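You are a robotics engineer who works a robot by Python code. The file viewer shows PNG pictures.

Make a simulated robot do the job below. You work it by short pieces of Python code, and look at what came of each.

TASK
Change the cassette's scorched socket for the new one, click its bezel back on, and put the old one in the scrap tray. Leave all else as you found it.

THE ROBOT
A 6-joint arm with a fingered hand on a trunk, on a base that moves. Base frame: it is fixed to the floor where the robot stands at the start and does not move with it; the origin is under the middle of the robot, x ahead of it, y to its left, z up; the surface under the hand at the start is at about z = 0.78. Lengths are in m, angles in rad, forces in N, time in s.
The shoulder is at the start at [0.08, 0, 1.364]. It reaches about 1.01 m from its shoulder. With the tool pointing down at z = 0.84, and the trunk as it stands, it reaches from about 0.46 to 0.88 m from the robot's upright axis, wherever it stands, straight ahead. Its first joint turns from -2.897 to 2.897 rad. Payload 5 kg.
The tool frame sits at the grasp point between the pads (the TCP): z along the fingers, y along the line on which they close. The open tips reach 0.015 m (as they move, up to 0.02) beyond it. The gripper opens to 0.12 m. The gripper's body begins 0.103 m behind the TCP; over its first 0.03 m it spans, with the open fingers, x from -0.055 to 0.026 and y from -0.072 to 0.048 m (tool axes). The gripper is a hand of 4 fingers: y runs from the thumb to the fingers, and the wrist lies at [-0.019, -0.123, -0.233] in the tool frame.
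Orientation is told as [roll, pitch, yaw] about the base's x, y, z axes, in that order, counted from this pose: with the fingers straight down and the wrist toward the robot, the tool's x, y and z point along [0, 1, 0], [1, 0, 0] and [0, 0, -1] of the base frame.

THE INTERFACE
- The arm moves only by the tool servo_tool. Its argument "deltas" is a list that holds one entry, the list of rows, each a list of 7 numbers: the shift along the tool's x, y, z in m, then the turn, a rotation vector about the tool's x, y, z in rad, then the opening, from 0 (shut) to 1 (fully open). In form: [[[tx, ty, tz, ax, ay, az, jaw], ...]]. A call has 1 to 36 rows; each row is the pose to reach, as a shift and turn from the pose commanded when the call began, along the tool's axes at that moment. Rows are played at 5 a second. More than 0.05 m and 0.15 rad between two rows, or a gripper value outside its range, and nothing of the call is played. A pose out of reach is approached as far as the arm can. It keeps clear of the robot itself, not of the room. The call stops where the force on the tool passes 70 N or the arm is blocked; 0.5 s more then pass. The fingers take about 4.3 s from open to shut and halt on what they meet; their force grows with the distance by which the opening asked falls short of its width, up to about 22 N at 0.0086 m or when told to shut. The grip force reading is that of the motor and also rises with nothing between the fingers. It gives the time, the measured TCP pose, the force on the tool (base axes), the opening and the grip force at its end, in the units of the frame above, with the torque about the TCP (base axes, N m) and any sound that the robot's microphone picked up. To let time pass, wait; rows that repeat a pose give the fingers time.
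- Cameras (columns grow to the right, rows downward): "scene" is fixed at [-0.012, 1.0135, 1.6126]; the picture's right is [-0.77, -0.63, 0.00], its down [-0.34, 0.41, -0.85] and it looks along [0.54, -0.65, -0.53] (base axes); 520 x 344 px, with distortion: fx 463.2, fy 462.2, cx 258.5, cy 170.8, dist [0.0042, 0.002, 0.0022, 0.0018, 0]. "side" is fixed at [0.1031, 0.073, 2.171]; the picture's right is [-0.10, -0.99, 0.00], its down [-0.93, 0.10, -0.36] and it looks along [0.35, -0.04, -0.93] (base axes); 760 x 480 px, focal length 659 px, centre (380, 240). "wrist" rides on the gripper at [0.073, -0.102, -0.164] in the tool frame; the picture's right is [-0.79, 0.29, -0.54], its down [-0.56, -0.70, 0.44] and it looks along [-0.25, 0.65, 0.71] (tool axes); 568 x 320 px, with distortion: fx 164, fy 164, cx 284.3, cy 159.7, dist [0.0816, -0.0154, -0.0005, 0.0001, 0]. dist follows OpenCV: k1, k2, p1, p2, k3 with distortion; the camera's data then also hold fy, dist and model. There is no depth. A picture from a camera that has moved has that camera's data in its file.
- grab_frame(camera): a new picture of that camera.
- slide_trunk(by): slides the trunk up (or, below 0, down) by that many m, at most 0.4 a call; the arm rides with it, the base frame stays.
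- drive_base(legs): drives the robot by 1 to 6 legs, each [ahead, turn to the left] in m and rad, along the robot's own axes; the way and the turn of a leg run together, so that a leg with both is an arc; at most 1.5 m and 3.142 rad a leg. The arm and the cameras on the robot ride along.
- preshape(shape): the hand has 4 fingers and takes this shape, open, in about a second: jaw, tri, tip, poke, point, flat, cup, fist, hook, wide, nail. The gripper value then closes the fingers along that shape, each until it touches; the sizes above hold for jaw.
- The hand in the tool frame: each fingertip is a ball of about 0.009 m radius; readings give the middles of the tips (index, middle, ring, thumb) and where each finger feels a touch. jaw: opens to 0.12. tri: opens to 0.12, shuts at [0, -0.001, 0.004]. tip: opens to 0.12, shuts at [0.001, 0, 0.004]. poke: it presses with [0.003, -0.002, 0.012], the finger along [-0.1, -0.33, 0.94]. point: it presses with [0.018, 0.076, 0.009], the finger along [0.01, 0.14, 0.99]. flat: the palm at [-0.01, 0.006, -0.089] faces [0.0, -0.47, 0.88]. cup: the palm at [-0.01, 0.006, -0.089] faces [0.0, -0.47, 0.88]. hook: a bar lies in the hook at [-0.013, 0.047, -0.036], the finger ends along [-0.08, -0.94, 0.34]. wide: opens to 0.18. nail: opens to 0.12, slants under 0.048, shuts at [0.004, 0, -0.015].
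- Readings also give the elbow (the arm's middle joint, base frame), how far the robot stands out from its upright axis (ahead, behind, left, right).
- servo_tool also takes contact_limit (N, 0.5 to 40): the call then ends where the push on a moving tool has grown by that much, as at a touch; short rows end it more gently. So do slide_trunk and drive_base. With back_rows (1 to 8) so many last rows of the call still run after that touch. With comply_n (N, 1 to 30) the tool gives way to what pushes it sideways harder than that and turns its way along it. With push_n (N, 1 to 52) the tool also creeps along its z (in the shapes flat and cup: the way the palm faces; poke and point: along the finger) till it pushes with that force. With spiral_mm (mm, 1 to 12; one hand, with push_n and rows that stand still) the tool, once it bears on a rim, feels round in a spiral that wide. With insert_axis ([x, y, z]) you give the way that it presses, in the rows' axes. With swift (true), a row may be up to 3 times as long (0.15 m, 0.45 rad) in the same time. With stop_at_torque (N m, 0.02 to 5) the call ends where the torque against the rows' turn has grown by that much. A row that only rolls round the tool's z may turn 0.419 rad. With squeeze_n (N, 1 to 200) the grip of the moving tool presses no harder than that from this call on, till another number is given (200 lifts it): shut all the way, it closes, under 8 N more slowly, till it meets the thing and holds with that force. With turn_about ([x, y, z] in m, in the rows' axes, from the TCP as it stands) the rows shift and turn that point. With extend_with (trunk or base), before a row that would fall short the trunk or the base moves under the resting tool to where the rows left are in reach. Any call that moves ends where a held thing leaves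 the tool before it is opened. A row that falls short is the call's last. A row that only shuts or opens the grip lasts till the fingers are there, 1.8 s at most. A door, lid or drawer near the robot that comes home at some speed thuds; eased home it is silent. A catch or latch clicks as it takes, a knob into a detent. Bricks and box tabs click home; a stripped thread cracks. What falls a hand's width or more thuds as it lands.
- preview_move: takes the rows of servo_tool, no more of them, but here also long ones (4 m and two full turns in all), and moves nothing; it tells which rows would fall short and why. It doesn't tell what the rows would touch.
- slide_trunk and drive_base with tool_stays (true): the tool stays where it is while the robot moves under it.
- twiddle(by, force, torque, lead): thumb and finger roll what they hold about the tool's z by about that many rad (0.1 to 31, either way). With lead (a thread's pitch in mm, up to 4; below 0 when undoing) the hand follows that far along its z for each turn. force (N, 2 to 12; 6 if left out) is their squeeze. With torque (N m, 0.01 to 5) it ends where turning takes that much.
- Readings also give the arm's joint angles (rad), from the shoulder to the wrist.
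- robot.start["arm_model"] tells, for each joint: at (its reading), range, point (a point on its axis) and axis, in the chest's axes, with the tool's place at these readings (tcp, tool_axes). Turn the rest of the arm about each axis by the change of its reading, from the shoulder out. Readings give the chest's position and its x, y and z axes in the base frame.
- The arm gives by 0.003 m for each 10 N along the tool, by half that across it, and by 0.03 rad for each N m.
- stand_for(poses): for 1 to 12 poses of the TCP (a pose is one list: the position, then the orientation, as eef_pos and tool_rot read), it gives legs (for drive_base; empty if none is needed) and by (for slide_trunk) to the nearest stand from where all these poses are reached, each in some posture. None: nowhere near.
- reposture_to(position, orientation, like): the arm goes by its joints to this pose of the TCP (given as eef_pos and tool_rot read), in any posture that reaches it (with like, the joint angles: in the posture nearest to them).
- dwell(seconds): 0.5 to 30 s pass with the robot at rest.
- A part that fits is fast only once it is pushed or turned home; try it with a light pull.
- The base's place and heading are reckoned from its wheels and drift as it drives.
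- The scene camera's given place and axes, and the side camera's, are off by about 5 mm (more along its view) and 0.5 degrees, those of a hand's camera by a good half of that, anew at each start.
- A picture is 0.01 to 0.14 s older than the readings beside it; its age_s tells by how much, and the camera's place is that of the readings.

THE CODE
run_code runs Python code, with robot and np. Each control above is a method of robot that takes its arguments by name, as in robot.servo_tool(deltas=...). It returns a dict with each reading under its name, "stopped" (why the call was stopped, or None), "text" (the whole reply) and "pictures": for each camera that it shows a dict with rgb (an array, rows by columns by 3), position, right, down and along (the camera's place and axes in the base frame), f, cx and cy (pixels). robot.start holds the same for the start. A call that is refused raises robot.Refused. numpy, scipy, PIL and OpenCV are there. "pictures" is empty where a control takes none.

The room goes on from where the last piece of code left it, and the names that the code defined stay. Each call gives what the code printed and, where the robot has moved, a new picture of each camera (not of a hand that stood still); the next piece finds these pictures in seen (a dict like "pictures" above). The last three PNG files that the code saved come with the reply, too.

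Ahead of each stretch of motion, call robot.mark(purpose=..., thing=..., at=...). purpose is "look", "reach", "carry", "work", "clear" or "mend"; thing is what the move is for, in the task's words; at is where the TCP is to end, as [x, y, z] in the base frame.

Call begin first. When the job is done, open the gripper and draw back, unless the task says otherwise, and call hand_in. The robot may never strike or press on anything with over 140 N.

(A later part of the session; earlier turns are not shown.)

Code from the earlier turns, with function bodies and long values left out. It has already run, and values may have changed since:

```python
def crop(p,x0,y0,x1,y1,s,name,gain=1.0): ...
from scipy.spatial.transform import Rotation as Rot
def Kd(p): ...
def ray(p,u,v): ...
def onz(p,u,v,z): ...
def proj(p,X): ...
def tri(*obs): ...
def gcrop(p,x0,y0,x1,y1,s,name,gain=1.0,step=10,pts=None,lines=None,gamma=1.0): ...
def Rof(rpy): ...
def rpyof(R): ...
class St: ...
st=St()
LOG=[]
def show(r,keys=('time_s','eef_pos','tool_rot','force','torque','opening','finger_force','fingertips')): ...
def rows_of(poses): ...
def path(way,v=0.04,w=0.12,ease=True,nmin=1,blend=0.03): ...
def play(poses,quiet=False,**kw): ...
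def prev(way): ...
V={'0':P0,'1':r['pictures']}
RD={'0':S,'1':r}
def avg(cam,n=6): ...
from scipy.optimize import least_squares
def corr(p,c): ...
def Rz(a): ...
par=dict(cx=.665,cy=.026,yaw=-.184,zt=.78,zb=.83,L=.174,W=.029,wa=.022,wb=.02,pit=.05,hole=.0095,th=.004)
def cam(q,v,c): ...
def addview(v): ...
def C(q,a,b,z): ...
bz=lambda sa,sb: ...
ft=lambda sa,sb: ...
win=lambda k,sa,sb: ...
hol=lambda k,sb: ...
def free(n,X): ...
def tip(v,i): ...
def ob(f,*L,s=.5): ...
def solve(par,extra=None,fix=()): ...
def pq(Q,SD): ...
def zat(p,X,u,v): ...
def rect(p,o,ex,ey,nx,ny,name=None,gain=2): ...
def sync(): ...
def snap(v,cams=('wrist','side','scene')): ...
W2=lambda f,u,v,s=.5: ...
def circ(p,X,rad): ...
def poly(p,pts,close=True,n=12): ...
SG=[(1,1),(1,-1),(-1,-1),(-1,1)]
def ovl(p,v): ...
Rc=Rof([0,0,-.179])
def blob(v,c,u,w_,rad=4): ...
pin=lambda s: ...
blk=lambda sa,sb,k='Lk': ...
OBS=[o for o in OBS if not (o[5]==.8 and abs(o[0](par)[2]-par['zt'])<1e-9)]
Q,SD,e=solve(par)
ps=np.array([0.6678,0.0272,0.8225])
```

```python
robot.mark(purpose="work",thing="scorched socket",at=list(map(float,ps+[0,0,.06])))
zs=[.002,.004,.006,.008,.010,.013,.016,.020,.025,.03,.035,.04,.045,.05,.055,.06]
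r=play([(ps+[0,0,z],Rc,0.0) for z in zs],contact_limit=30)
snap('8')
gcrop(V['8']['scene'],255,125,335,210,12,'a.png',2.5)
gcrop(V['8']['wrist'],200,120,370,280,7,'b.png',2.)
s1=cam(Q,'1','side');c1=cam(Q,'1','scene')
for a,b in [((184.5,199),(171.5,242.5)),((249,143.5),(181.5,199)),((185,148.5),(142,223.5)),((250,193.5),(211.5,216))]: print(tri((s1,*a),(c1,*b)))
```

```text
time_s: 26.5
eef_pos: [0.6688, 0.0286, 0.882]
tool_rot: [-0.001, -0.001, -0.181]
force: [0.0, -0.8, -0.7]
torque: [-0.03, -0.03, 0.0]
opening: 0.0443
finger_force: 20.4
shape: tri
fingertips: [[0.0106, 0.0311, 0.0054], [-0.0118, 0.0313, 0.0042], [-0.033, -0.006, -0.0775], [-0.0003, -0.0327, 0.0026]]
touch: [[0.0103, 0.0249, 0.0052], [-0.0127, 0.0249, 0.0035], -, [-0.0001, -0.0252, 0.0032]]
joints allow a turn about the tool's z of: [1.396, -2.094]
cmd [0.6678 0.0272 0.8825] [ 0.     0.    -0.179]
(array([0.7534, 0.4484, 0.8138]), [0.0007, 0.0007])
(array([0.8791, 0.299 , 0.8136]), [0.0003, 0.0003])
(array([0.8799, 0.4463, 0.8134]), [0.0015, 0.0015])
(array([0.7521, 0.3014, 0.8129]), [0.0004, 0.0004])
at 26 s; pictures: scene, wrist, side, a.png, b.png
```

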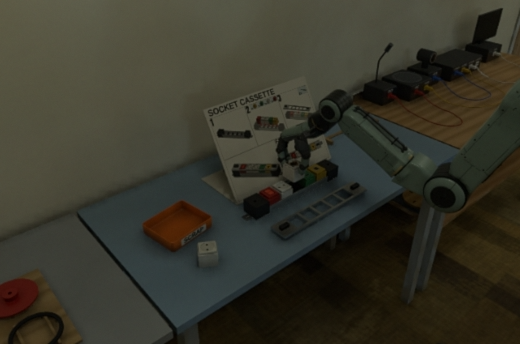

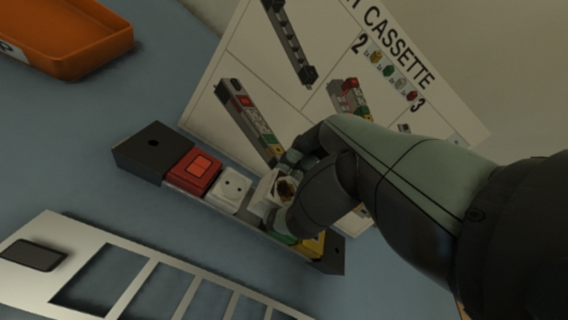

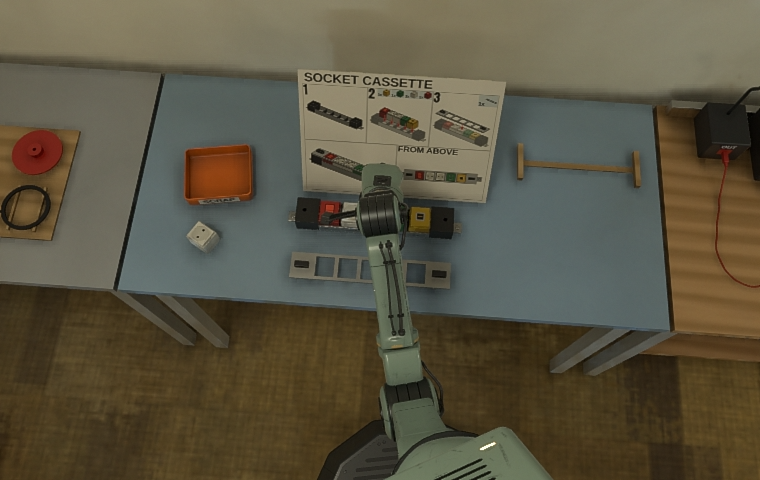

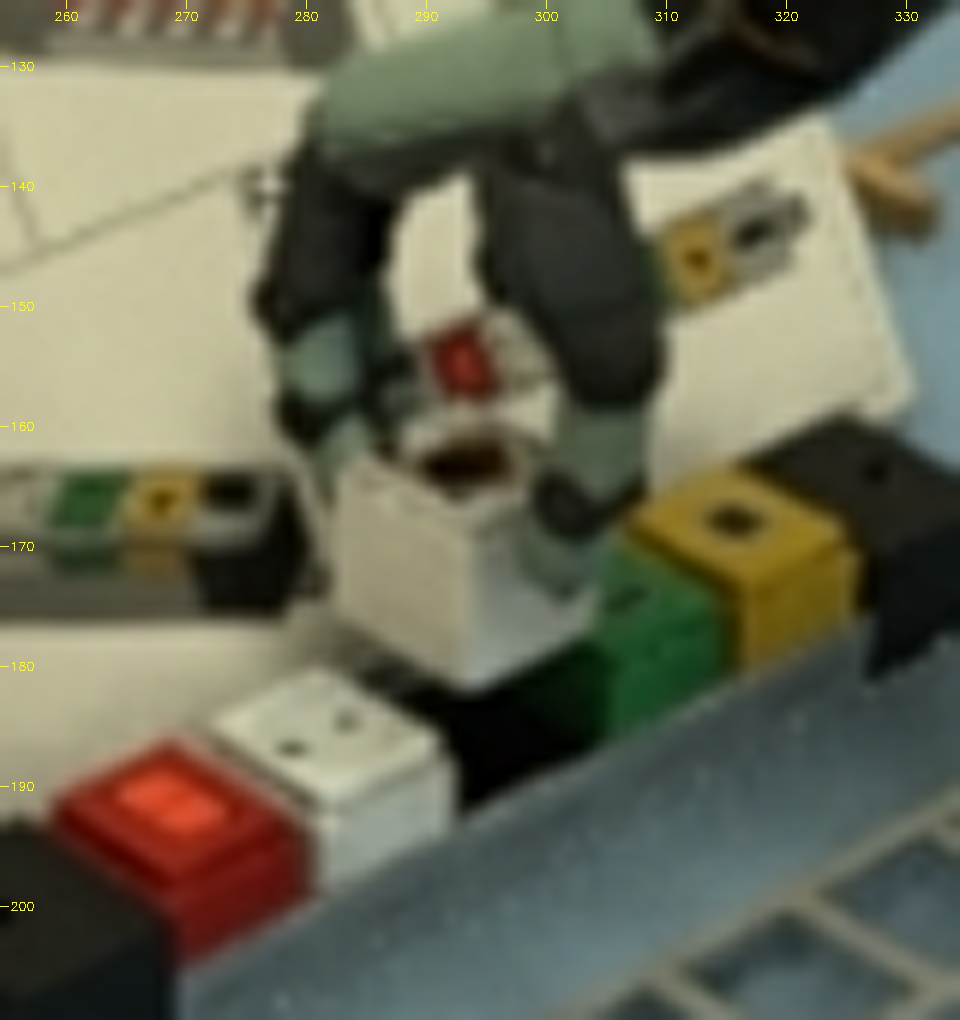

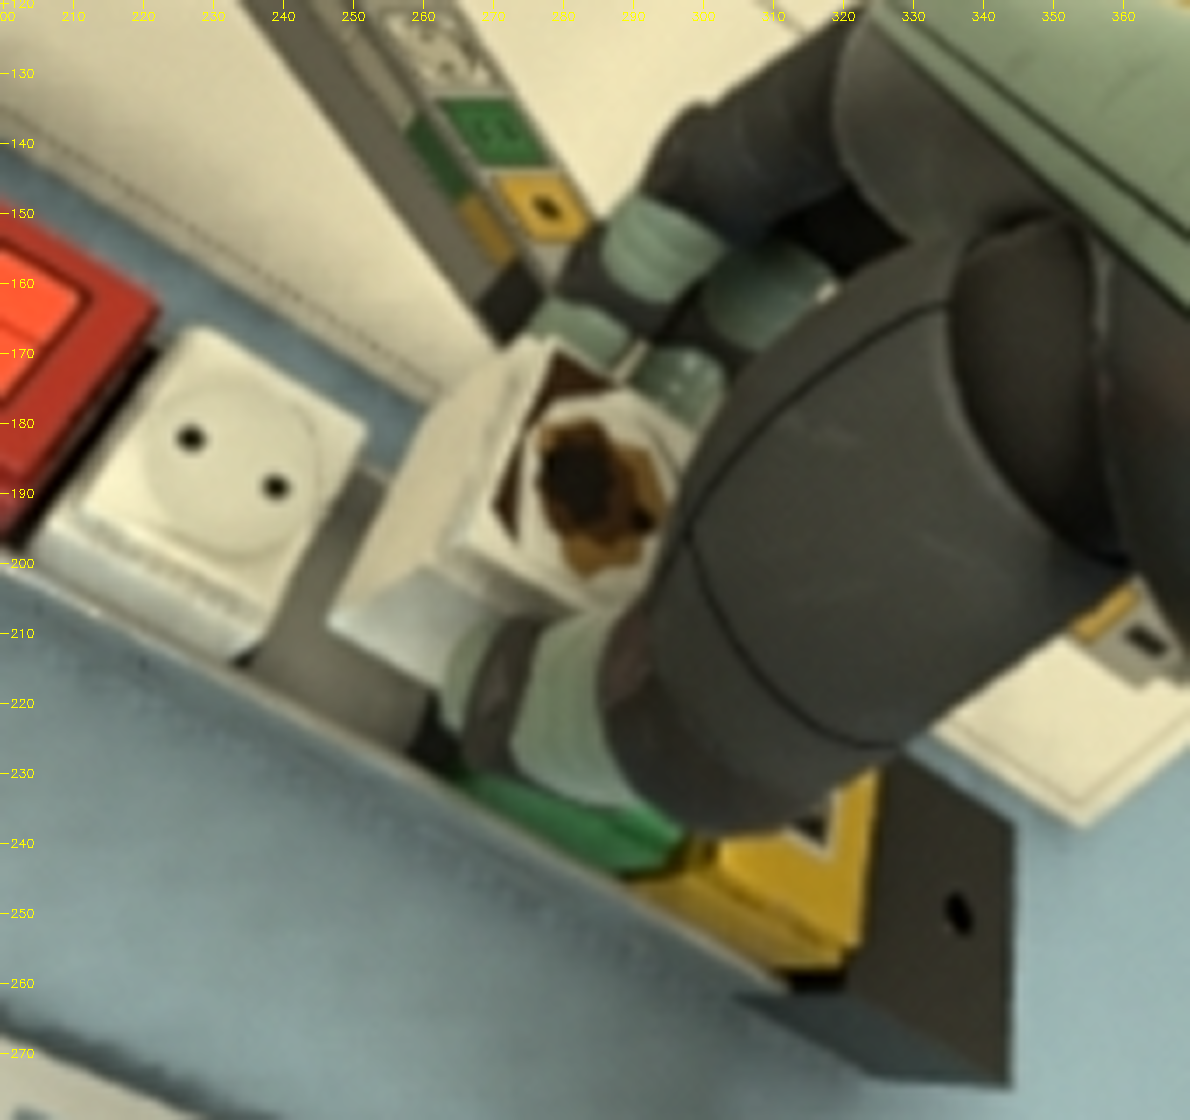

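```python
robot.mark(purpose="carry",thing="scorched socket",at=[0.812,0.362,0.822])
ways=[([0.672,0.06,0.905],[0,0,-.15],None),([0.71,0.23,0.91],[0,0,.1],None),([0.812,0.362,0.905],[0,0,.35],None)]
pp=path(ways,v=.04,blend=.05)
t=robot.preview_move(deltas=[rows_of(pp)])['text'];print(t)
if 'would fall short' not in t:
    r=play(pp)
    snap('9')
    gcrop(V['9']['wrist'],120,100,400,320,4,'a.png',2.)
```

```text
every row is in reach
fingertips at the last pose, as now bent (base frame): [[0.837, 0.384, 0.901], [0.845, 0.362, 0.902], [0.818, 0.33, 0.982], [0.782, 0.352, 0.902]]
time_s: 30.0
eef_pos: [0.8126, 0.3626, 0.9045]
tool_rot: [0.003, 0.0, 0.35]
force: [0.6, 0.3, -1.2]
torque: [0.03, -0.03, -0.04]
opening: 0.0443
finger_force: 20.2
shape: tri
fingertips: [[0.0106, 0.0311, 0.0054], [-0.0115, 0.0323, 0.0041], [-0.0325, -0.0053, -0.0777], [-0.0003, -0.0327, 0.0026]]
touch: [[0.0113, 0.0242, 0.005], [-0.0126, 0.0251, 0.0036], -, [-0.0005, -0.0245, 0.0026]]
joints allow a turn about the tool's z of: [0.524, -0.524]
cmd [0.812 0.362 0.905] [0.   0.   0.35]
at 30 s; pictures: scene, wrist, side, a.png
```

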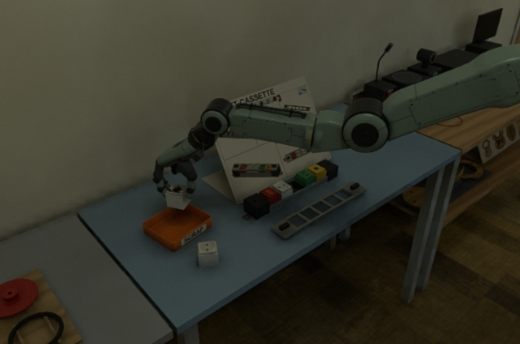

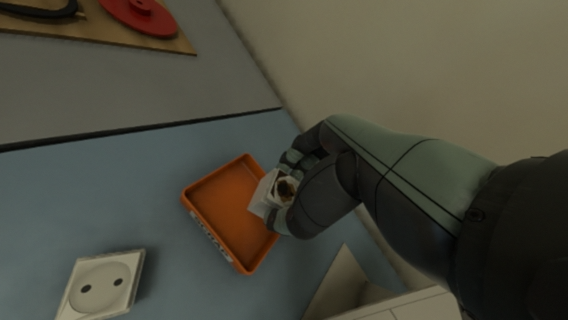

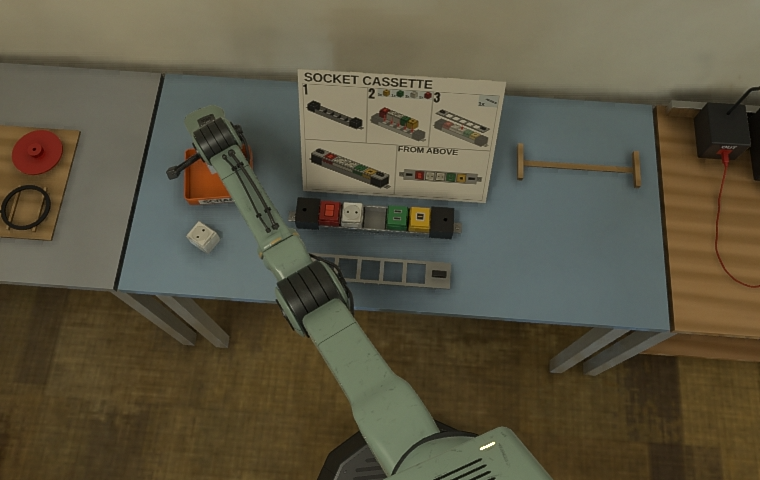

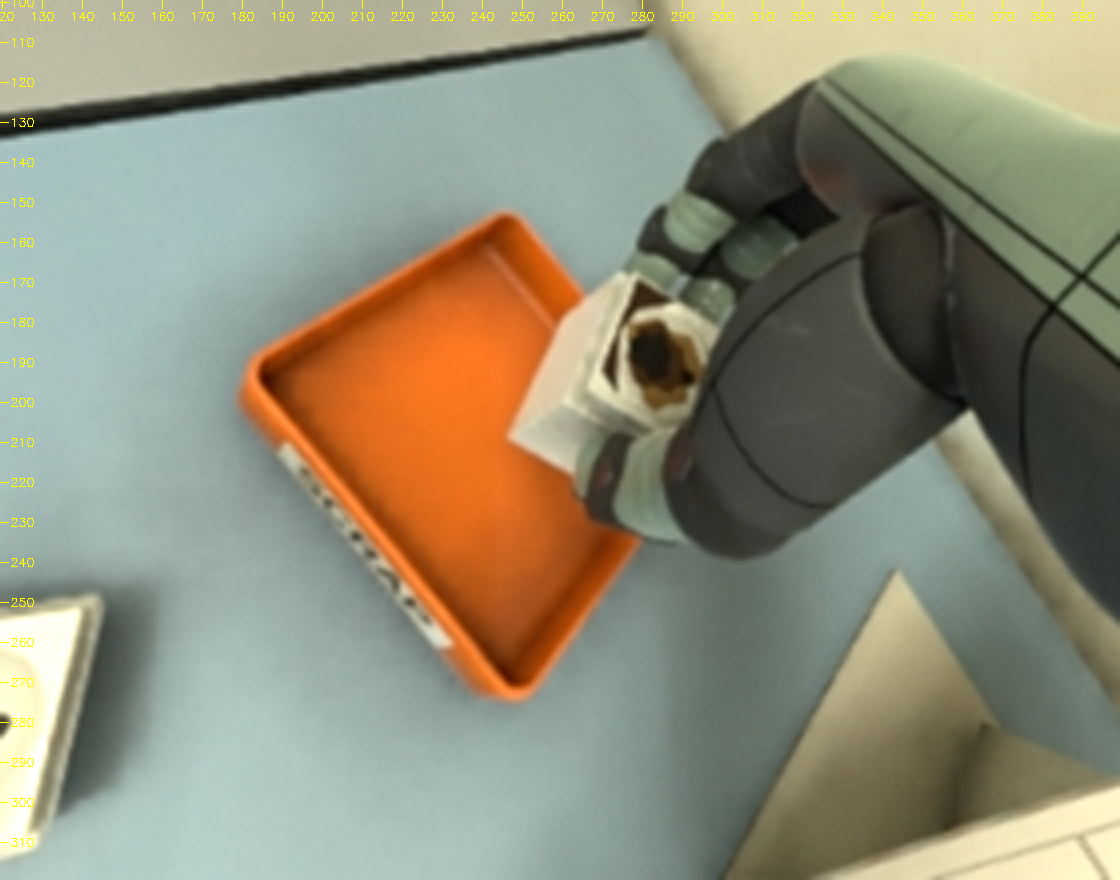

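```python
r=robot.slide_trunk(by=-0.088,contact_limit=3);show(r);st.last=r
print(r['chest position'],r['elbow'],RD['9']['chest position'],RD['5']['elbow'])
snap('10')
gcrop(V['9']['wrist'],45,235,160,320,9,'a.png',1.6)
gcrop(V['9']['side'],335,190,415,245,14,'b.png',1.3)
```

```text
time_s: 35.8
eef_pos: [0.8123, 0.3626, 0.8233]
tool_rot: [0.002, 0.001, 0.349]
force: [0.9, 0.3, 0.6]
torque: [-0.01, 0.02, -0.02]
opening: 0.0433
finger_force: 19.9
shape: tri
fingertips: [[0.0106, 0.0311, 0.0054], [-0.0115, 0.0311, 0.0041], [-0.0325, -0.0053, -0.0777], [-0.0006, -0.0319, 0.0041]]
touch: [[0.0116, 0.0245, 0.0043], [-0.0108, 0.0249, 0.004], -, [-0.0003, -0.0246, 0.0042]]
stopped: the force on the tool changed by as much as was asked; the commanded pose is now the measured one
STOPPED the force on the tool changed by as much as was asked; the commanded pose is now the measured one
[-0.0009, 0.0016, 1.2784] [0.3948, 0.1508, 1.0699] [0.0003, 0.0008, 1.364] [0.0973, 0.0024, 0.9555]
at 36 s; pictures: scene, wrist, side, a.png, b.png
```

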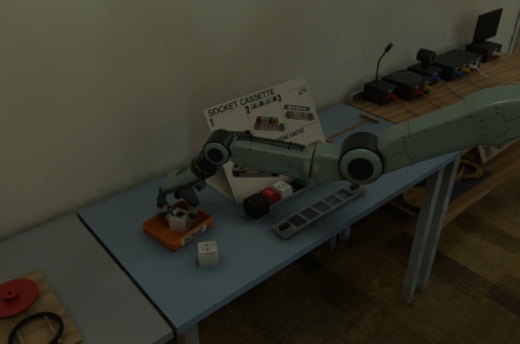

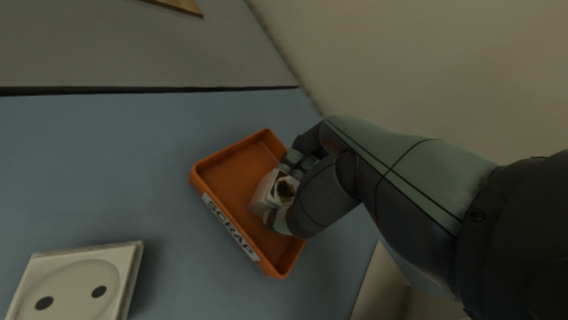

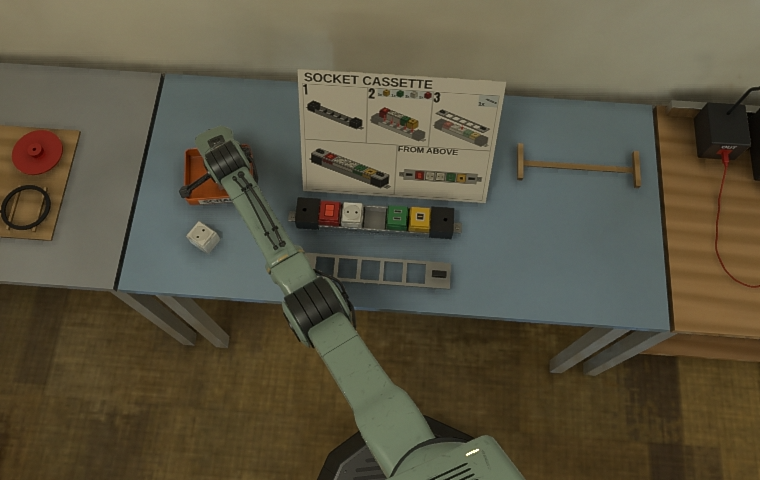

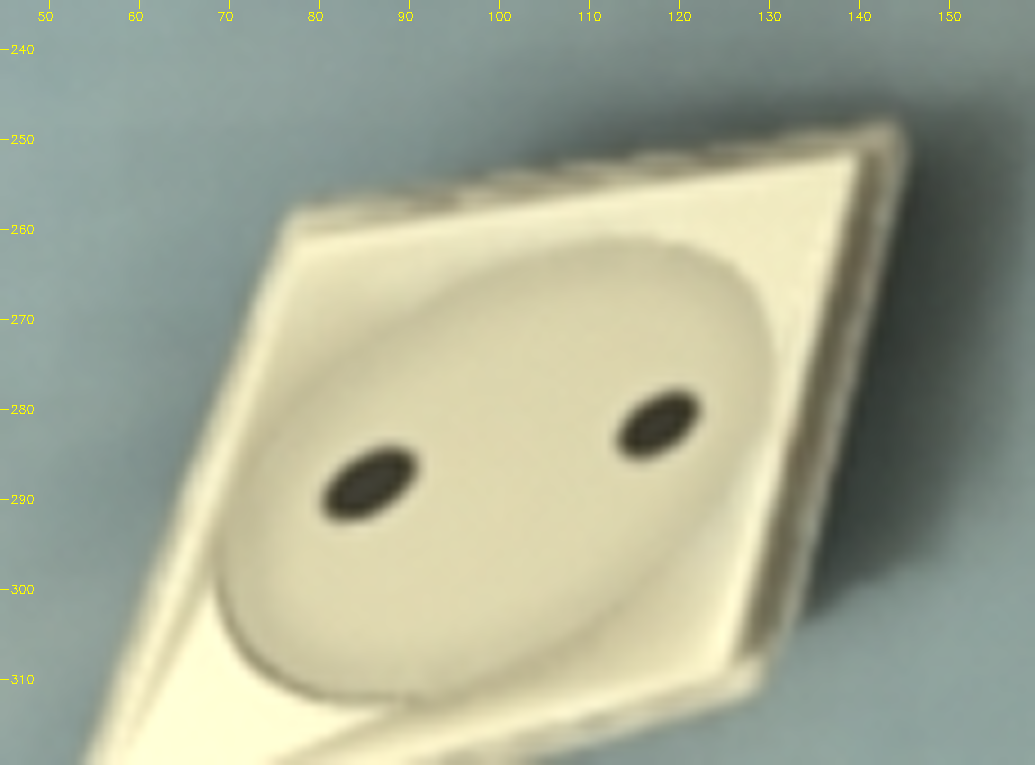

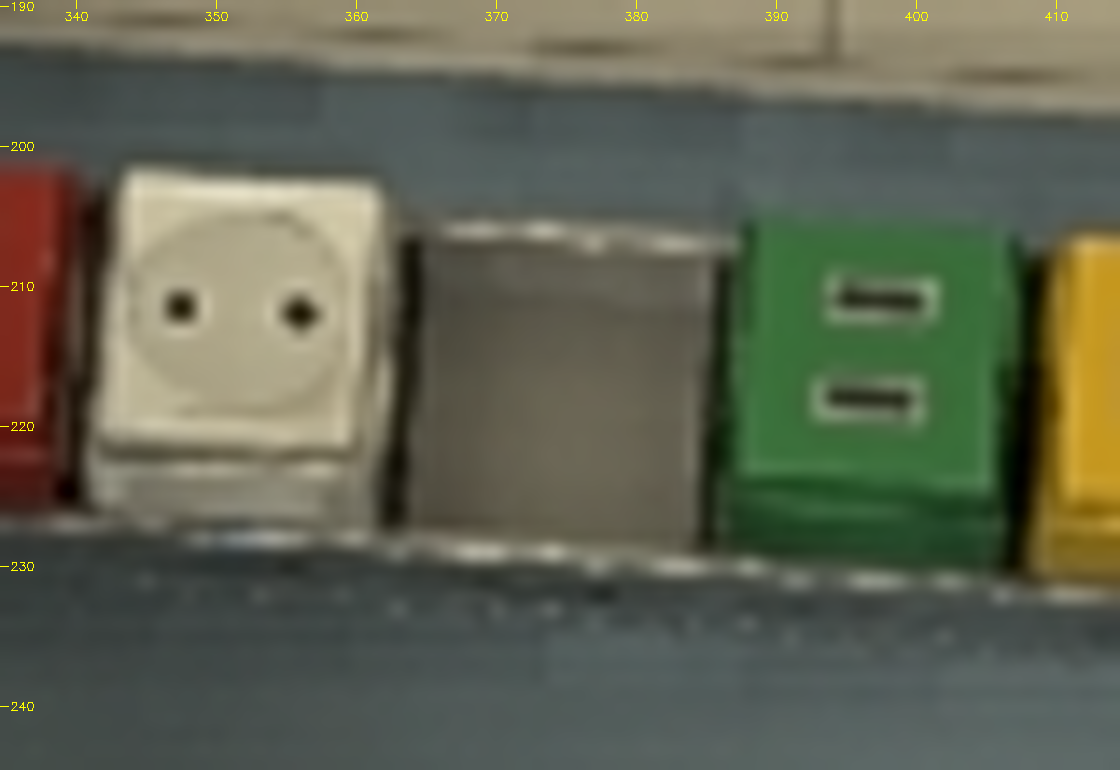

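```python
sync()
addview('9');addview('10')
par.update(nx=.662,ny=.411,nyaw=.864,nz=.825,fa=.022,fb=.02)
def N(q,a,b,dz=0):
    c,s=np.cos(q['nyaw']),np.sin(q['nyaw']);return np.array([q['nx']+c*a-s*b,q['ny']+s*a+c*b,q['nz']+dz])
OBS=[o for o in OBS if not (o[0](par)[1]>.39)]
for k in list(par):
    if k.startswith('nh'): par.pop(k)
nh=lambda s:(lambda q:N(q,0,s*q['hole'],.0005))
nf=lambda sa,sb:(lambda q:N(q,sa*q['fa'],sb*q['fb']))
Q=dict(par)
for v,c,rad in [('9','wrist',8),('10','wrist',13),('1','side',2.8),('1','scene',2.2)]:
    for s in (1,-1):
        uv=proj(cam(Q,v,c),nh(s)(Q))[0];b=blob(v,c,*uv,rad);print(v,c,uv,np.array(b)-uv);ob(nh(s),(v,c,*b),s=.3)
for s in SG: print(s,proj(cam(Q,'9','wrist'),nf(*s)(Q)))
ob(nf(1,1),('9','wrist',77.8,261),s=1);ob(nf(1,-1),('9','wrist',140,251.3),s=.6);ob(nf(-1,-1),('9','wrist',125.6,309),s=.8)
# views 7, 8 for the calibration
for v in '78':
    addview(v);Q=dict(par)
    for f,rad in [(pin(1),9),(pin(-1),4.5),(hol(1,1),3.8),(hol(1,-1),3.8)]:
        uv=proj(cam(Q,v,'wrist'),f(Q))[0];b=blob(v,'wrist',*uv,rad);print(v,uv,np.array(b)-uv);ob(f,(v,'wrist',*b),s=.3)
Q,SD,e=solve(par);par.update(Q)
pq(Q,SD);print(np.sqrt((e**2).mean()));print([(i,OBS[i][1:5],e[i]) for i in range(len(e)) if abs(e[i]).max()>1.5])
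```

```text
9 wrist [ 82.4833 291.8329] [ 3.0756 -3.479 ]
9 wrist [115.2728 284.8892] [ 2.4198 -3.1596]
10 wrist [ 40.2695 303.7251] [ 3.4892 -0.8769]
10 wrist [ 95.6528 292.1834] [ 2.7897 -0.7717]
1 side [197.1451 236.2602] [0.2801 0.2472]
1 side [202.7507 229.6205] [0.2593 0.1432]
1 scene [206.8706 249.0398] [0.0286 0.1327]
1 scene [206.2592 244.1152] [0.1378 0.2299]
(1, 1) [[ 74.6067 263.3616]]
(1, -1) [[138.6292 253.8587]]
(-1, -1) [[123.6743 312.8427]]
(-1, 1) [[ 49.3191 332.9561]]
7 [154.2425 109.9668] [-1.8118 -0.0284]
7 [369.7908 248.2464] [-0.7675  0.2084]
7 [244.862  163.4984] [-1.4596  0.2593]
7 [258.9448 172.5764] [-1.5312  0.1081]
8 [152.8197 141.5267] [0.1198 0.9472]
8 [336.3416 249.4701] [0.1922 0.6139]
8 [226.8487 181.3762] [-0.0329  0.7827]
8 [238.8648 188.412 ] [0.0875 0.6925]
cx 0.6677±0.0012; cy 0.0281±0.0009; yaw -0.1790±0.0015; zt 0.7796±0.0020; zb 0.8302±0.0015; L 0.1753±0.0003; W 0.0294±0.0002; wa 0.0224±0.0001; wb 0.0205±0.0001; pit 0.0501±0.0001; hole 0.0095±0.0001; th 0.0053±0.0003; wrist0 0.0011±0.0007; wrist1 0.0007±0.0008; wrist2 -0.0026±0.0019; wrist3 -0.0079±0.0027; wrist4 0.0021±0.0019; wrist5 -0.0029±0.0012; side0 0.0000±0.0052; side1 0.0015±0.0055; side2 0.0009±0.0024; side3 -0.0038±0.0038; side4 -0.0007±0.0035; side5 0.0015±0.0018; scene0 -0.0030±0.0048; scene1 -0.0023±0.0051; scene2 -0.0013±0.0038; scene3 -0.0001±0.0037; scene4 -0.0023±0.0035; scene5 0.0070±0.0038; cardTL0 0.9084±0.0031; cardTL1 0.1573±0.0018; cardTL2 1.0433±0.0035; cardTR0 0.8339±0.0023; cardTR1 -0.2558±0.0014; cardTR2 1.0445±0.0018; cardBL0 0.7620±0.0027; cardBL1 0.1852±0.0013; cardBL2 0.7817±0.0041; cardBR0 0.6881±0.0024; cardBR1 -0.2302±0.0017; cardBR2 0.7822±0.0047; pin 0.1563±0.0003; Wk 0.0291±0.0003; Lk 0.1749±0.0004; Li 0.1239±0.0004; zr 0.8050±0.0018; ma 0.0254±0.0004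; mb 0.0221±0.0003; nx 0.6622±0.0013; ny 0.4115±0.0007; nyaw 0.8670±0.0074; nz 0.8248±0.0020; fa 0.0220±0.0004; fb 0.0198±0.0003
0.5864847790267644
[(5, ('1', 'wrist', 118.5, 153.3), array([0.4305, 1.8481])), (61, ('2', 'wrist', 93.3, 117.8), array([-1.7896, -0.4657])), (74, ('2', 'wrist', 238.5, 166.7), array([ 1.6157, -1.654 ])), (75, ('2', 'wrist', 252.4, 175.4), array([ 2.3938, -0.9799])), (94, ('6', 'wrist', 108.8, 141.3), array([-0.2444,  1.7509])), (100, ('6', 'wrist', 162, 177.5), array([-0.1596, -1.6032]))]
at 36 s; pictures: none, as the robot has not moved
```

```python
p0=st.p.copy();Rn=Rof([0,0,.867]);pn=np.array([.6622,.4112,.818])
robot.mark(purpose="clear",thing="scorched socket",at=list(map(float,p0+[0,0,.05])))
r=play([(p0,st.R,.42),(p0,st.R,.47),(p0,st.R,.52)],quiet=True);print(r['opening'],r['force'],r['stopped'])
robot.mark(purpose="reach",thing="new socket",at=list(map(float,pn)))
r=play(path([(p0+[0,0,.062],None,.54),([.6622,.4112,.885],Rn,.58),([.6622,.4112,.852],None,.58)],v=.035,blend=.025))
snap('11')
gcrop(V['11']['wrist'],200,130,340,260,8,'a.png',1.8)
```

```text
0.0609 [-0.2, 0.0, 0.4] None
time_s: 39.9
eef_pos: [0.6619, 0.4127, 0.8496]
tool_rot: [-0.002, -0.003, 0.869]
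force: [0.5, 0.6, 0.3]
torque: [-0.02, -0.01, 0.02]
opening: 0.0684
finger_force: 0.1
shape: tri
fingertips: [[0.0103, 0.0429, 0.005], [-0.0099, 0.0433, 0.0042], [-0.0335, -0.009, -0.0652], [0.0, -0.0439, 0.0041]]
joints allow a turn about the tool's z of: [1.92, -1.047]
cmd [0.6622 0.4112 0.852 ] [0.    0.    0.867]
at 40 s; pictures: scene, wrist, side, a.png
```

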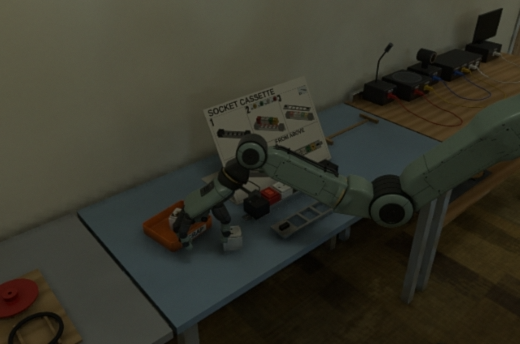

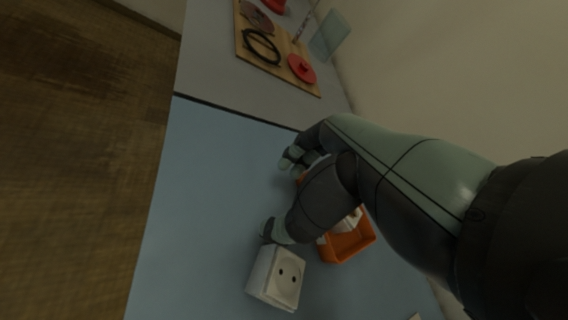

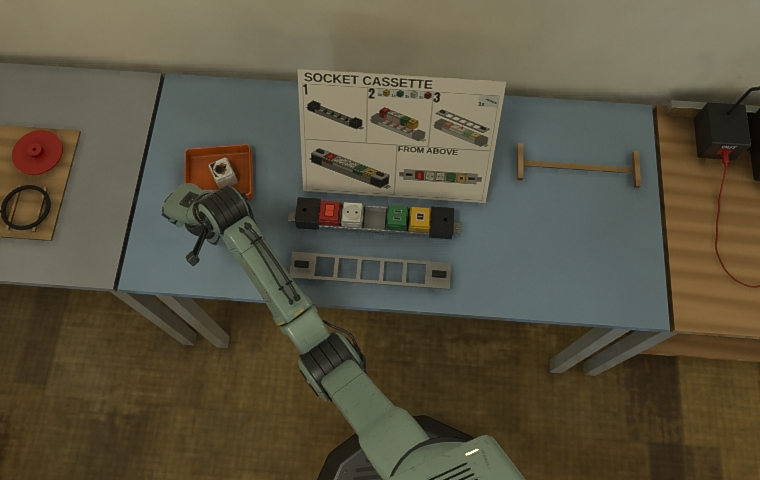

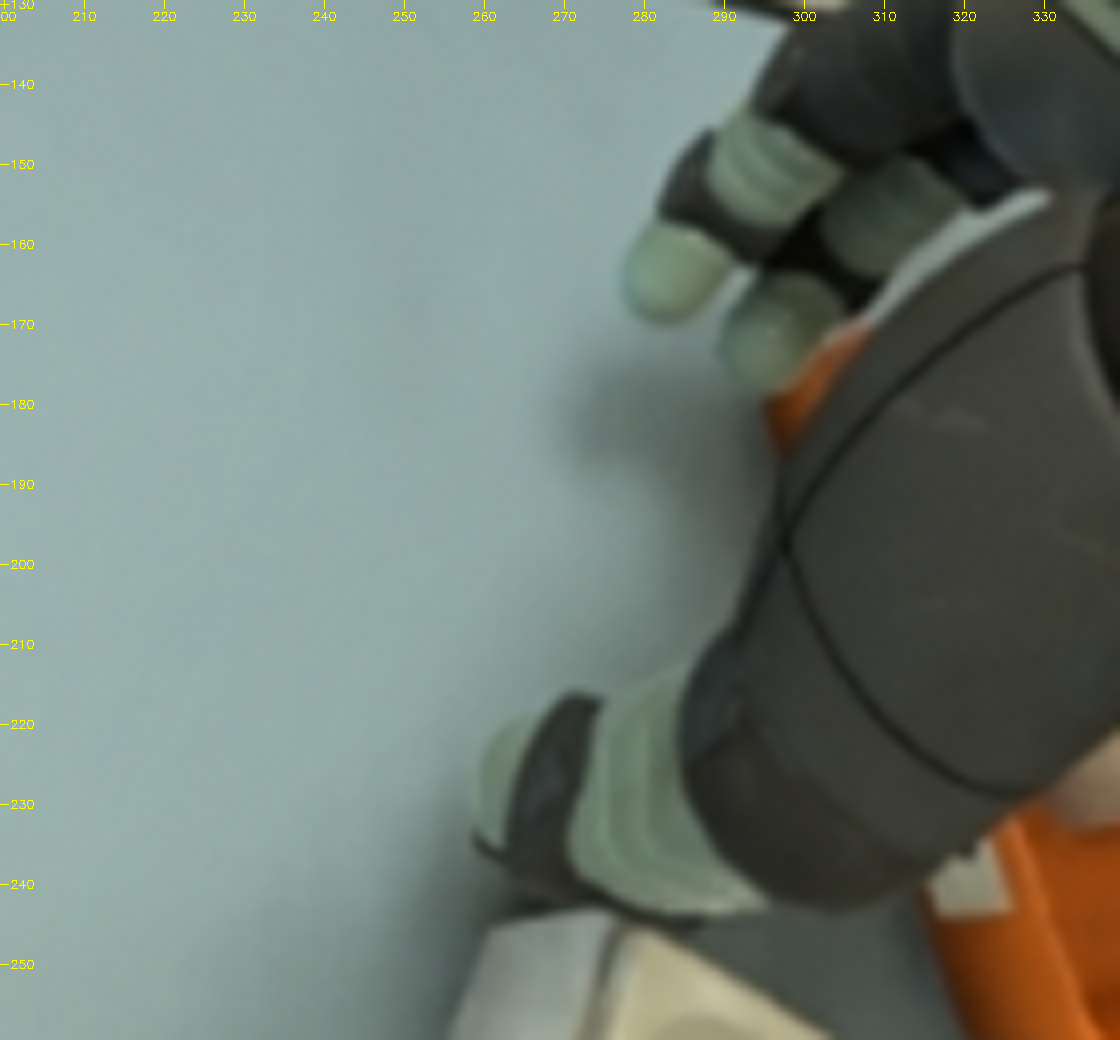

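```python
gcrop(V['11']['wrist'],230,225,330,320,11,'a.png',1.8)
gcrop(V['11']['scene'],205,205,260,260,18,'b.png',2.5,step=5)
w=cam(Q,'11','wrist')
b1=blob('11','wrist',281,271,4.5);b2=blob('11','wrist',294,279,4.5)
X1=onz(w,*b1,.8253);X2=onz(w,*b2,.8253);print(b1,b2,X1,X2,(X1+X2)/2,np.linalg.norm(X1-X2),np.arctan2(*(X1-X2)[[1,0]])-np.pi/2)
print(LOG[-2]['text']);print(LOG[-1]['text'])
```

```text
(280.48338826969444, 271.39258861311396) (293.52711893413704, 278.7814127390611) [0.648  0.3315 0.8253] [0.6621 0.3189 0.8253] [0.655  0.3252 0.8253] 0.018823661475504738 0.8431504870688995
time_s: 37.3
eef_pos: [0.812, 0.3629, 0.8218]
tool_rot: [0.002, 0.001, 0.349]
force: [-0.2, 0.0, 0.4]
mean force: [-0.02, -0.05, 0.23]
torque: [0.0, 0.02, 0.02]
opening: 0.0609
finger_force: 0.1
shape: tri
fingertips: [[0.0111, 0.0395, 0.0055], [-0.0112, 0.04, 0.0045], [-0.0322, -0.0082, -0.0657], [0.0001, -0.0408, 0.0041]]
joint angles: [-0.452, 0.937, 0.0, 0.707, -0.072, -1.002, 0.122]
elbow: [0.3948, 0.1508, 1.0699]
joints allow a turn about the tool's z of: [0.524, -0.524]
trunk travel left (down, up): [-0.56, 0.28]
robot x, y, heading: [-0.0001, 0.0019, -0.004]
stands out: [0.896, 0.296, 0.41, 0.338]
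chest position: [-0.0007, 0.0017, 1.2784]
chest axes: [[1.0, 0.0, -0.0001], [0.0, 1.0, -0.0001], [0.0001, 0.0001, 1.0]]
time_s: 39.9
eef_pos: [0.6619, 0.4127, 0.8496]
tool_rot: [-0.002, -0.003, 0.869]
force: [0.5, 0.6, 0.3]
torque: [-0.02, -0.01, 0.02]
opening: 0.0684
finger_force: 0.1
shape: tri
fingertips: [[0.0103, 0.0429, 0.005], [-0.0099, 0.0433, 0.0042], [-0.0335, -0.009, -0.0652], [0.0, -0.0439, 0.0041]]
joint angles: [-0.534, 0.644, 0.0, 1.358, 0.201, -1.384, -0.311]
elbow: [0.3152, 0.1418, 0.9751]
joints allow a turn about the tool's z of: [1.92, -1.047]
trunk travel left (down, up): [-0.56, 0.28]
robot x, y, heading: [-0.0001, 0.0019, -0.004]
stands out: [0.733, 0.296, 0.48, 0.338]
chest position: [-0.0007, 0.0017, 1.2784]
chest axes: [[1.0, 0.0, -0.0001], [0.0, 1.0, -0.0002], [0.0001, 0.0002, 1.0]]
at 40 s; pictures: a.png, b.png
```

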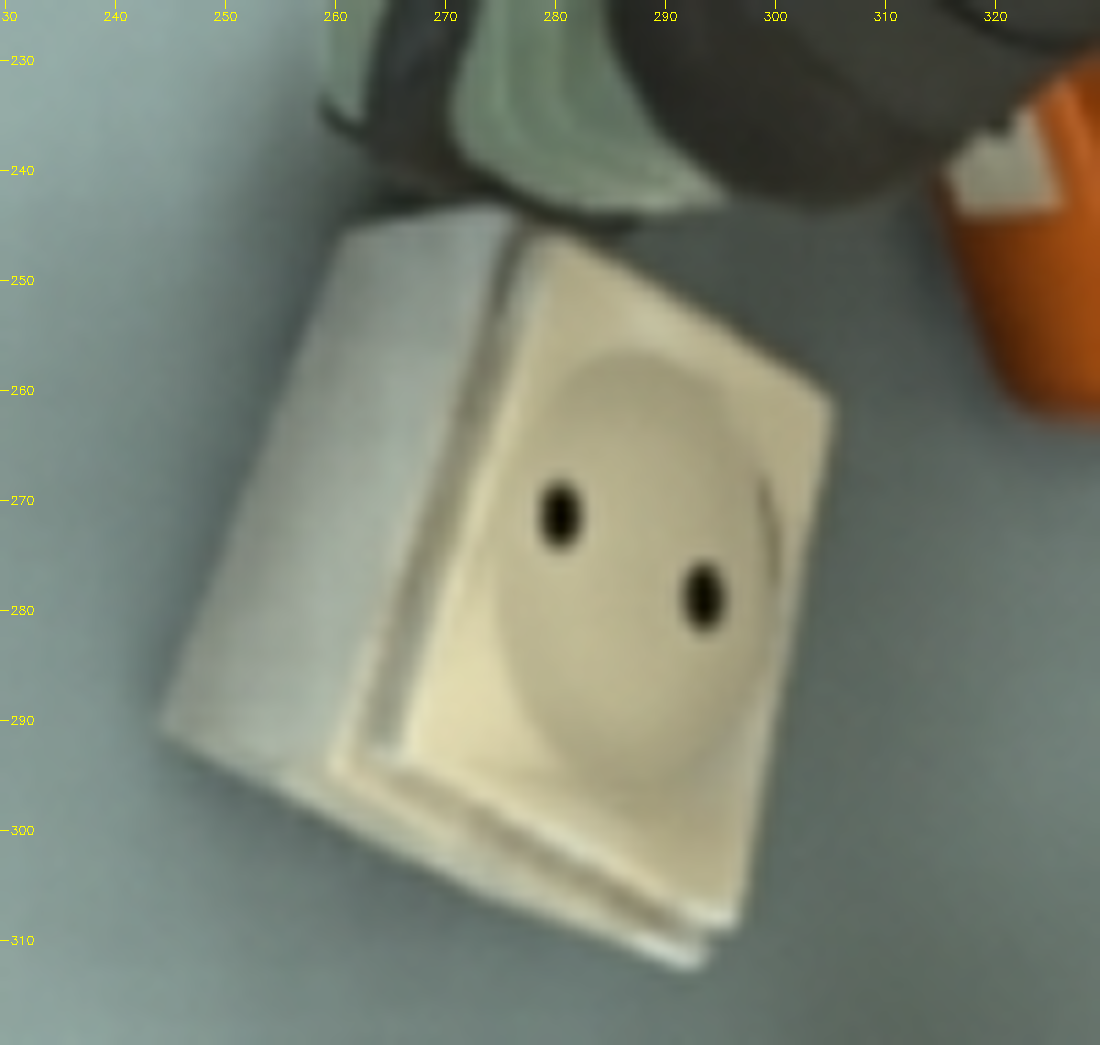

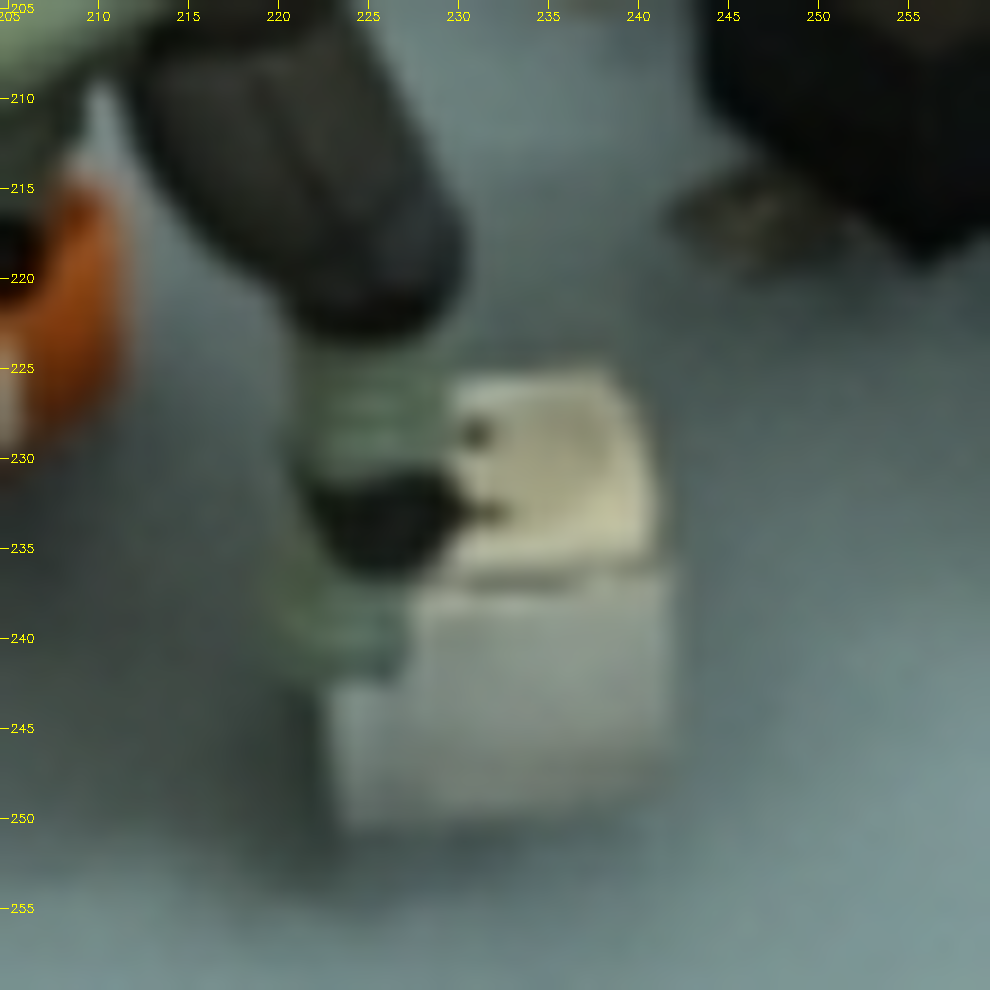

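```python
def fitsock(p,obs,x0,full=False):
    def M(x):
        R=Rot.from_euler('xyz',[x[4],x[5],x[3]]).as_matrix();return R,x[:3]
    def res(x):
        R,t=M(x);o=[(proj(p,t+R@np.array(X))[0]-uv)/s for X,uv,s in obs]
        return np.r_[np.ravel(o),(x[2]-x0[2])/(.002 if full else .0007),x[4:]/(.03 if full else .001)]
    o=least_squares(res,np.r_[x0,0,0],x_scale=1e-3);return o.x,o.fun
h=.0095
x,f=fitsock(w,[((0,h,.0005),b1,.3),((0,-h,.0005),b2,.3),((.022,.02,0),(279,245),.7),((.022,-.02,0),(305.6,260.8),.5),((-.022,-.02,0),(296.3,309.3),.5),((-.022,.02,0),(265.6,293.6),.7)],[.655,.325,.8248,.86])
print(x,f)
Rn=Rof([0,0,x[3]]);pn=np.array([x[0],x[1]-.0008,.8195])
robot.mark(purpose="reach",thing="new socket",at=list(map(float,pn)))
r=play(path([([.661,.395,.864],None,None),(pn+[0,0.008,.044],Rn,None),(pn+[0,0,.032],None,None)],v=.03,blend=.015))
snap('12')
gcrop(V['12']['wrist'],200,130,340,260,8,'a.png',1.8)
```

```text
[ 0.6551  0.3251  0.8252  0.8503 -0.      0.    ] [ 0.5048  0.3267  1.0816  0.1093  0.5552  1.0692 -1.6869  0.0042 -0.9878
 -0.8491 -0.8364 -0.3911  0.5638 -0.0485  0.0139]
time_s: 41.4
eef_pos: [0.6551, 0.3252, 0.849]
tool_rot: [0.004, -0.004, 0.856]
force: [0.1, 0.8, 0.5]
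torque: [0.0, 0.01, -0.01]
opening: 0.0683
finger_force: 0.1
shape: tri
fingertips: [[0.0103, 0.0429, 0.005], [-0.0099, 0.0433, 0.0042], [-0.0335, -0.009, -0.0652], [0.0, -0.0439, 0.0041]]
joints allow a turn about the tool's z of: [2.443, -1.396]
cmd [0.6551 0.3243 0.8515] [0.     0.     0.8503]
at 41 s; pictures: scene, wrist, side, a.png
```

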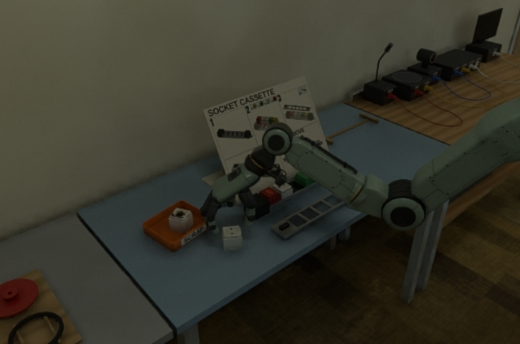

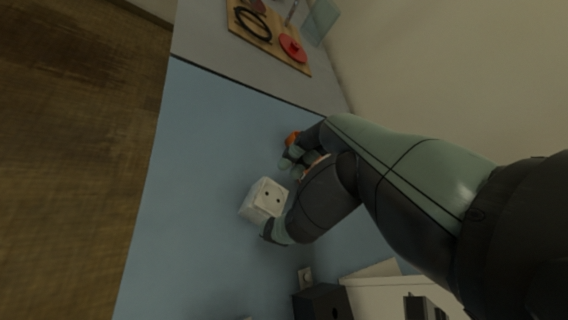

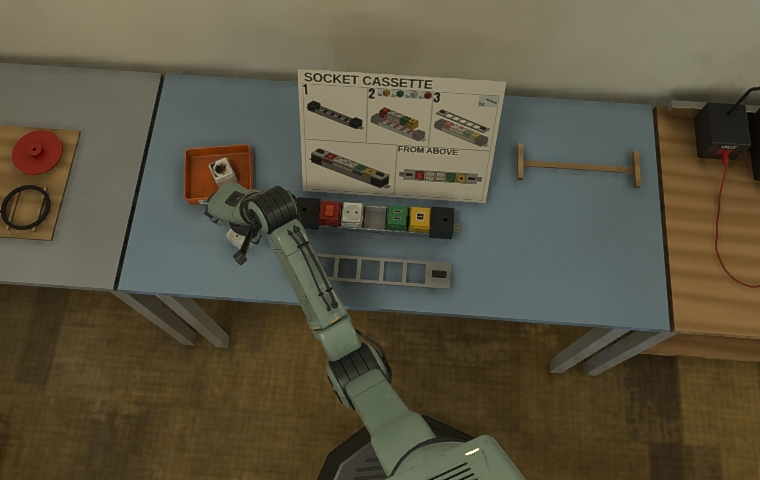

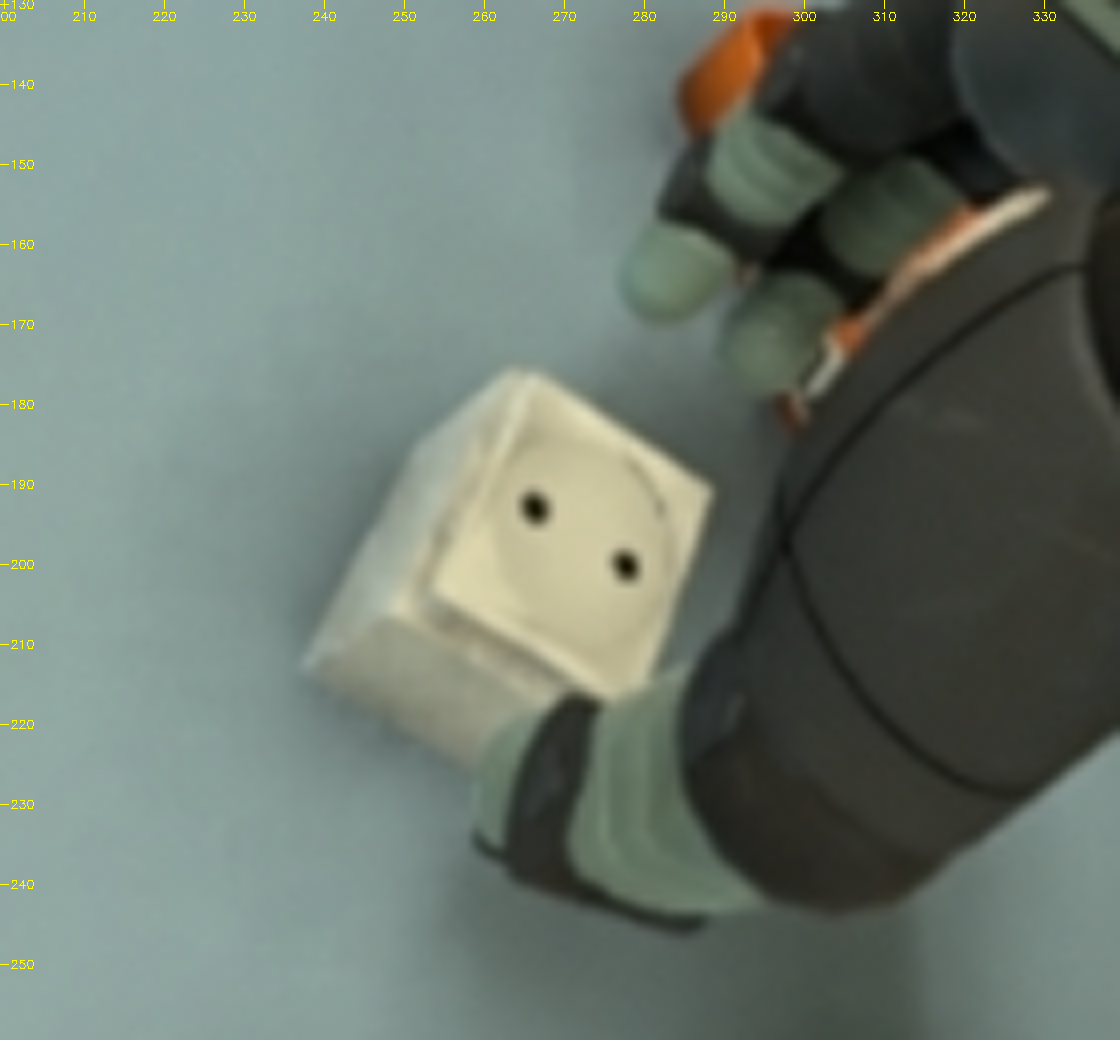

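```python
w=cam(Q,'12','wrist')
b1=blob('12','wrist',266.4,193,3.5);b2=blob('12','wrist',277.7,200.2,3.5)
x,f=fitsock(w,[((0,h,.0005),b1,.3),((0,-h,.0005),b2,.3),((.022,.02,0),(266,175.7),.7),((.022,-.02,0),(289,190.3),.5),((-.022,.02,0),(253.2,203.7),.7)],[.655,.325,.8248,.86]);print(x,f)
assert np.linalg.norm(x[:2]-[.6551,.3252])<.002
r=play(path([(pn,None,0.53)],v=.012)+[(pn,Rn,0.44),(pn,Rn,0.0),(pn,Rn,0.0)],squeeze_n=18)
snap('13',('wrist',))
if .04<r['opening']<.05 and not r['stopped']:
    st.p=st.p+[0,0.0006,-.002]
    robot.mark(purpose="carry",thing="new socket",at=[.668,.028,.822])
    p0=st.p.copy()
    r=play(path([(p0+[0,0,.075],None,None),([.655,.2,.905],[0,0,.35],None),([.668,.028,.90],Rc,None),([.668,.028,.878],None,None)],v=.04,w=.14,blend=.025))
    snap('14')
    gcrop(V['14']['wrist'],200,130,340,260,8,'a.png',2)
    gcrop(V['14']['scene'],255,125,335,210,12,'b.png',2.5)
```

```text
[ 0.6569  0.3268  0.825   0.8533 -0.     -0.    ] [ 0.7546 -0.2412  0.2691 -0.602  -0.0157  0.8414 -1.8428  0.968  -0.2487
  0.1141  0.3369 -0.0302 -0.0447]
Traceback (most recent call last):
  File "code26", line 5, in <module>
    assert np.linalg.norm(x[:2]-[.6551,.3252])<.002
           ^^^^^^^^^^^^^^^^^^^^^^^^^^^^^^^^^^^^^^^^
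AssertionError
at 41 s; pictures: none, as the robot has not moved
```

```python
pn=pn+[.001,.001,0]
r=play(path([(pn,None,0.54)],v=.012)+[(pn,Rn,0.44),(pn,Rn,0.0),(pn,Rn,0.0)],squeeze_n=18)
snap('13',('wrist',))
if .04<r['opening']<.05 and not r['stopped']:
    st.p=st.p+[0,0.0006,-.002]
    robot.mark(purpose="carry",thing="new socket",at=[.668,.028,.822])
    p0=st.p.copy()
    r=play(path([(p0+[0,0,.075],None,None),([.655,.2,.905],[0,0,.35],None),([.668,.028,.90],Rc,None),([.668,.028,.878],None,None)],v=.04,w=.14,blend=.025))
    snap('14')
    gcrop(V['14']['wrist'],200,130,340,260,8,'a.png',2)
    gcrop(V['14']['scene'],255,125,335,210,12,'b.png',2.5)
```

```text
time_s: 45.0
eef_pos: [0.6564, 0.3267, 0.8179]
tool_rot: [0.002, -0.003, 0.856]
force: [0.0, -0.4, 0.1]
mean force: [-0.12, -0.01, 0.16]
torque: [0.03, -0.02, -0.03]
opening: 0.0433
finger_force: 18.0
shape: tri
fingertips: [[0.0107, 0.0301, 0.0051], [-0.011, 0.0302, 0.0042], [-0.0332, -0.0072, -0.0734], [0.0, -0.0343, 0.0029]]
touch: [[0.0115, 0.0234, 0.0043], [-0.011, 0.0239, 0.0044], -, [-0.0002, -0.0267, 0.0041]]
joints allow a turn about the tool's z of: [2.269, -1.396]
cmd [0.6561 0.3253 0.8195] [0.     0.     0.8503]
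time_s: 48.6
eef_pos: [0.668, 0.0291, 0.8782]
tool_rot: [-0.001, -0.006, -0.177]
force: [-0.3, -0.3, 0.5]
torque: [-0.03, 0.0, 0.01]
opening: 0.0432
finger_force: 18.0
shape: tri
fingertips: [[0.0107, 0.0301, 0.0051], [-0.0106, 0.0293, 0.0039], [-0.0326, -0.0049, -0.0767], [0.0009, -0.0333, 0.0036]]
touch: [[0.011, 0.023, 0.0046], [-0.0111, 0.0229, 0.0039], -, [0.0016, -0.0273, 0.0045]]
joints allow a turn about the tool's z of: [1.047, -1.571]
cmd [0.668 0.028 0.878] [ 0.     0.    -0.179]
at 49 s; pictures: scene, wrist, side, a.png, b.png
```

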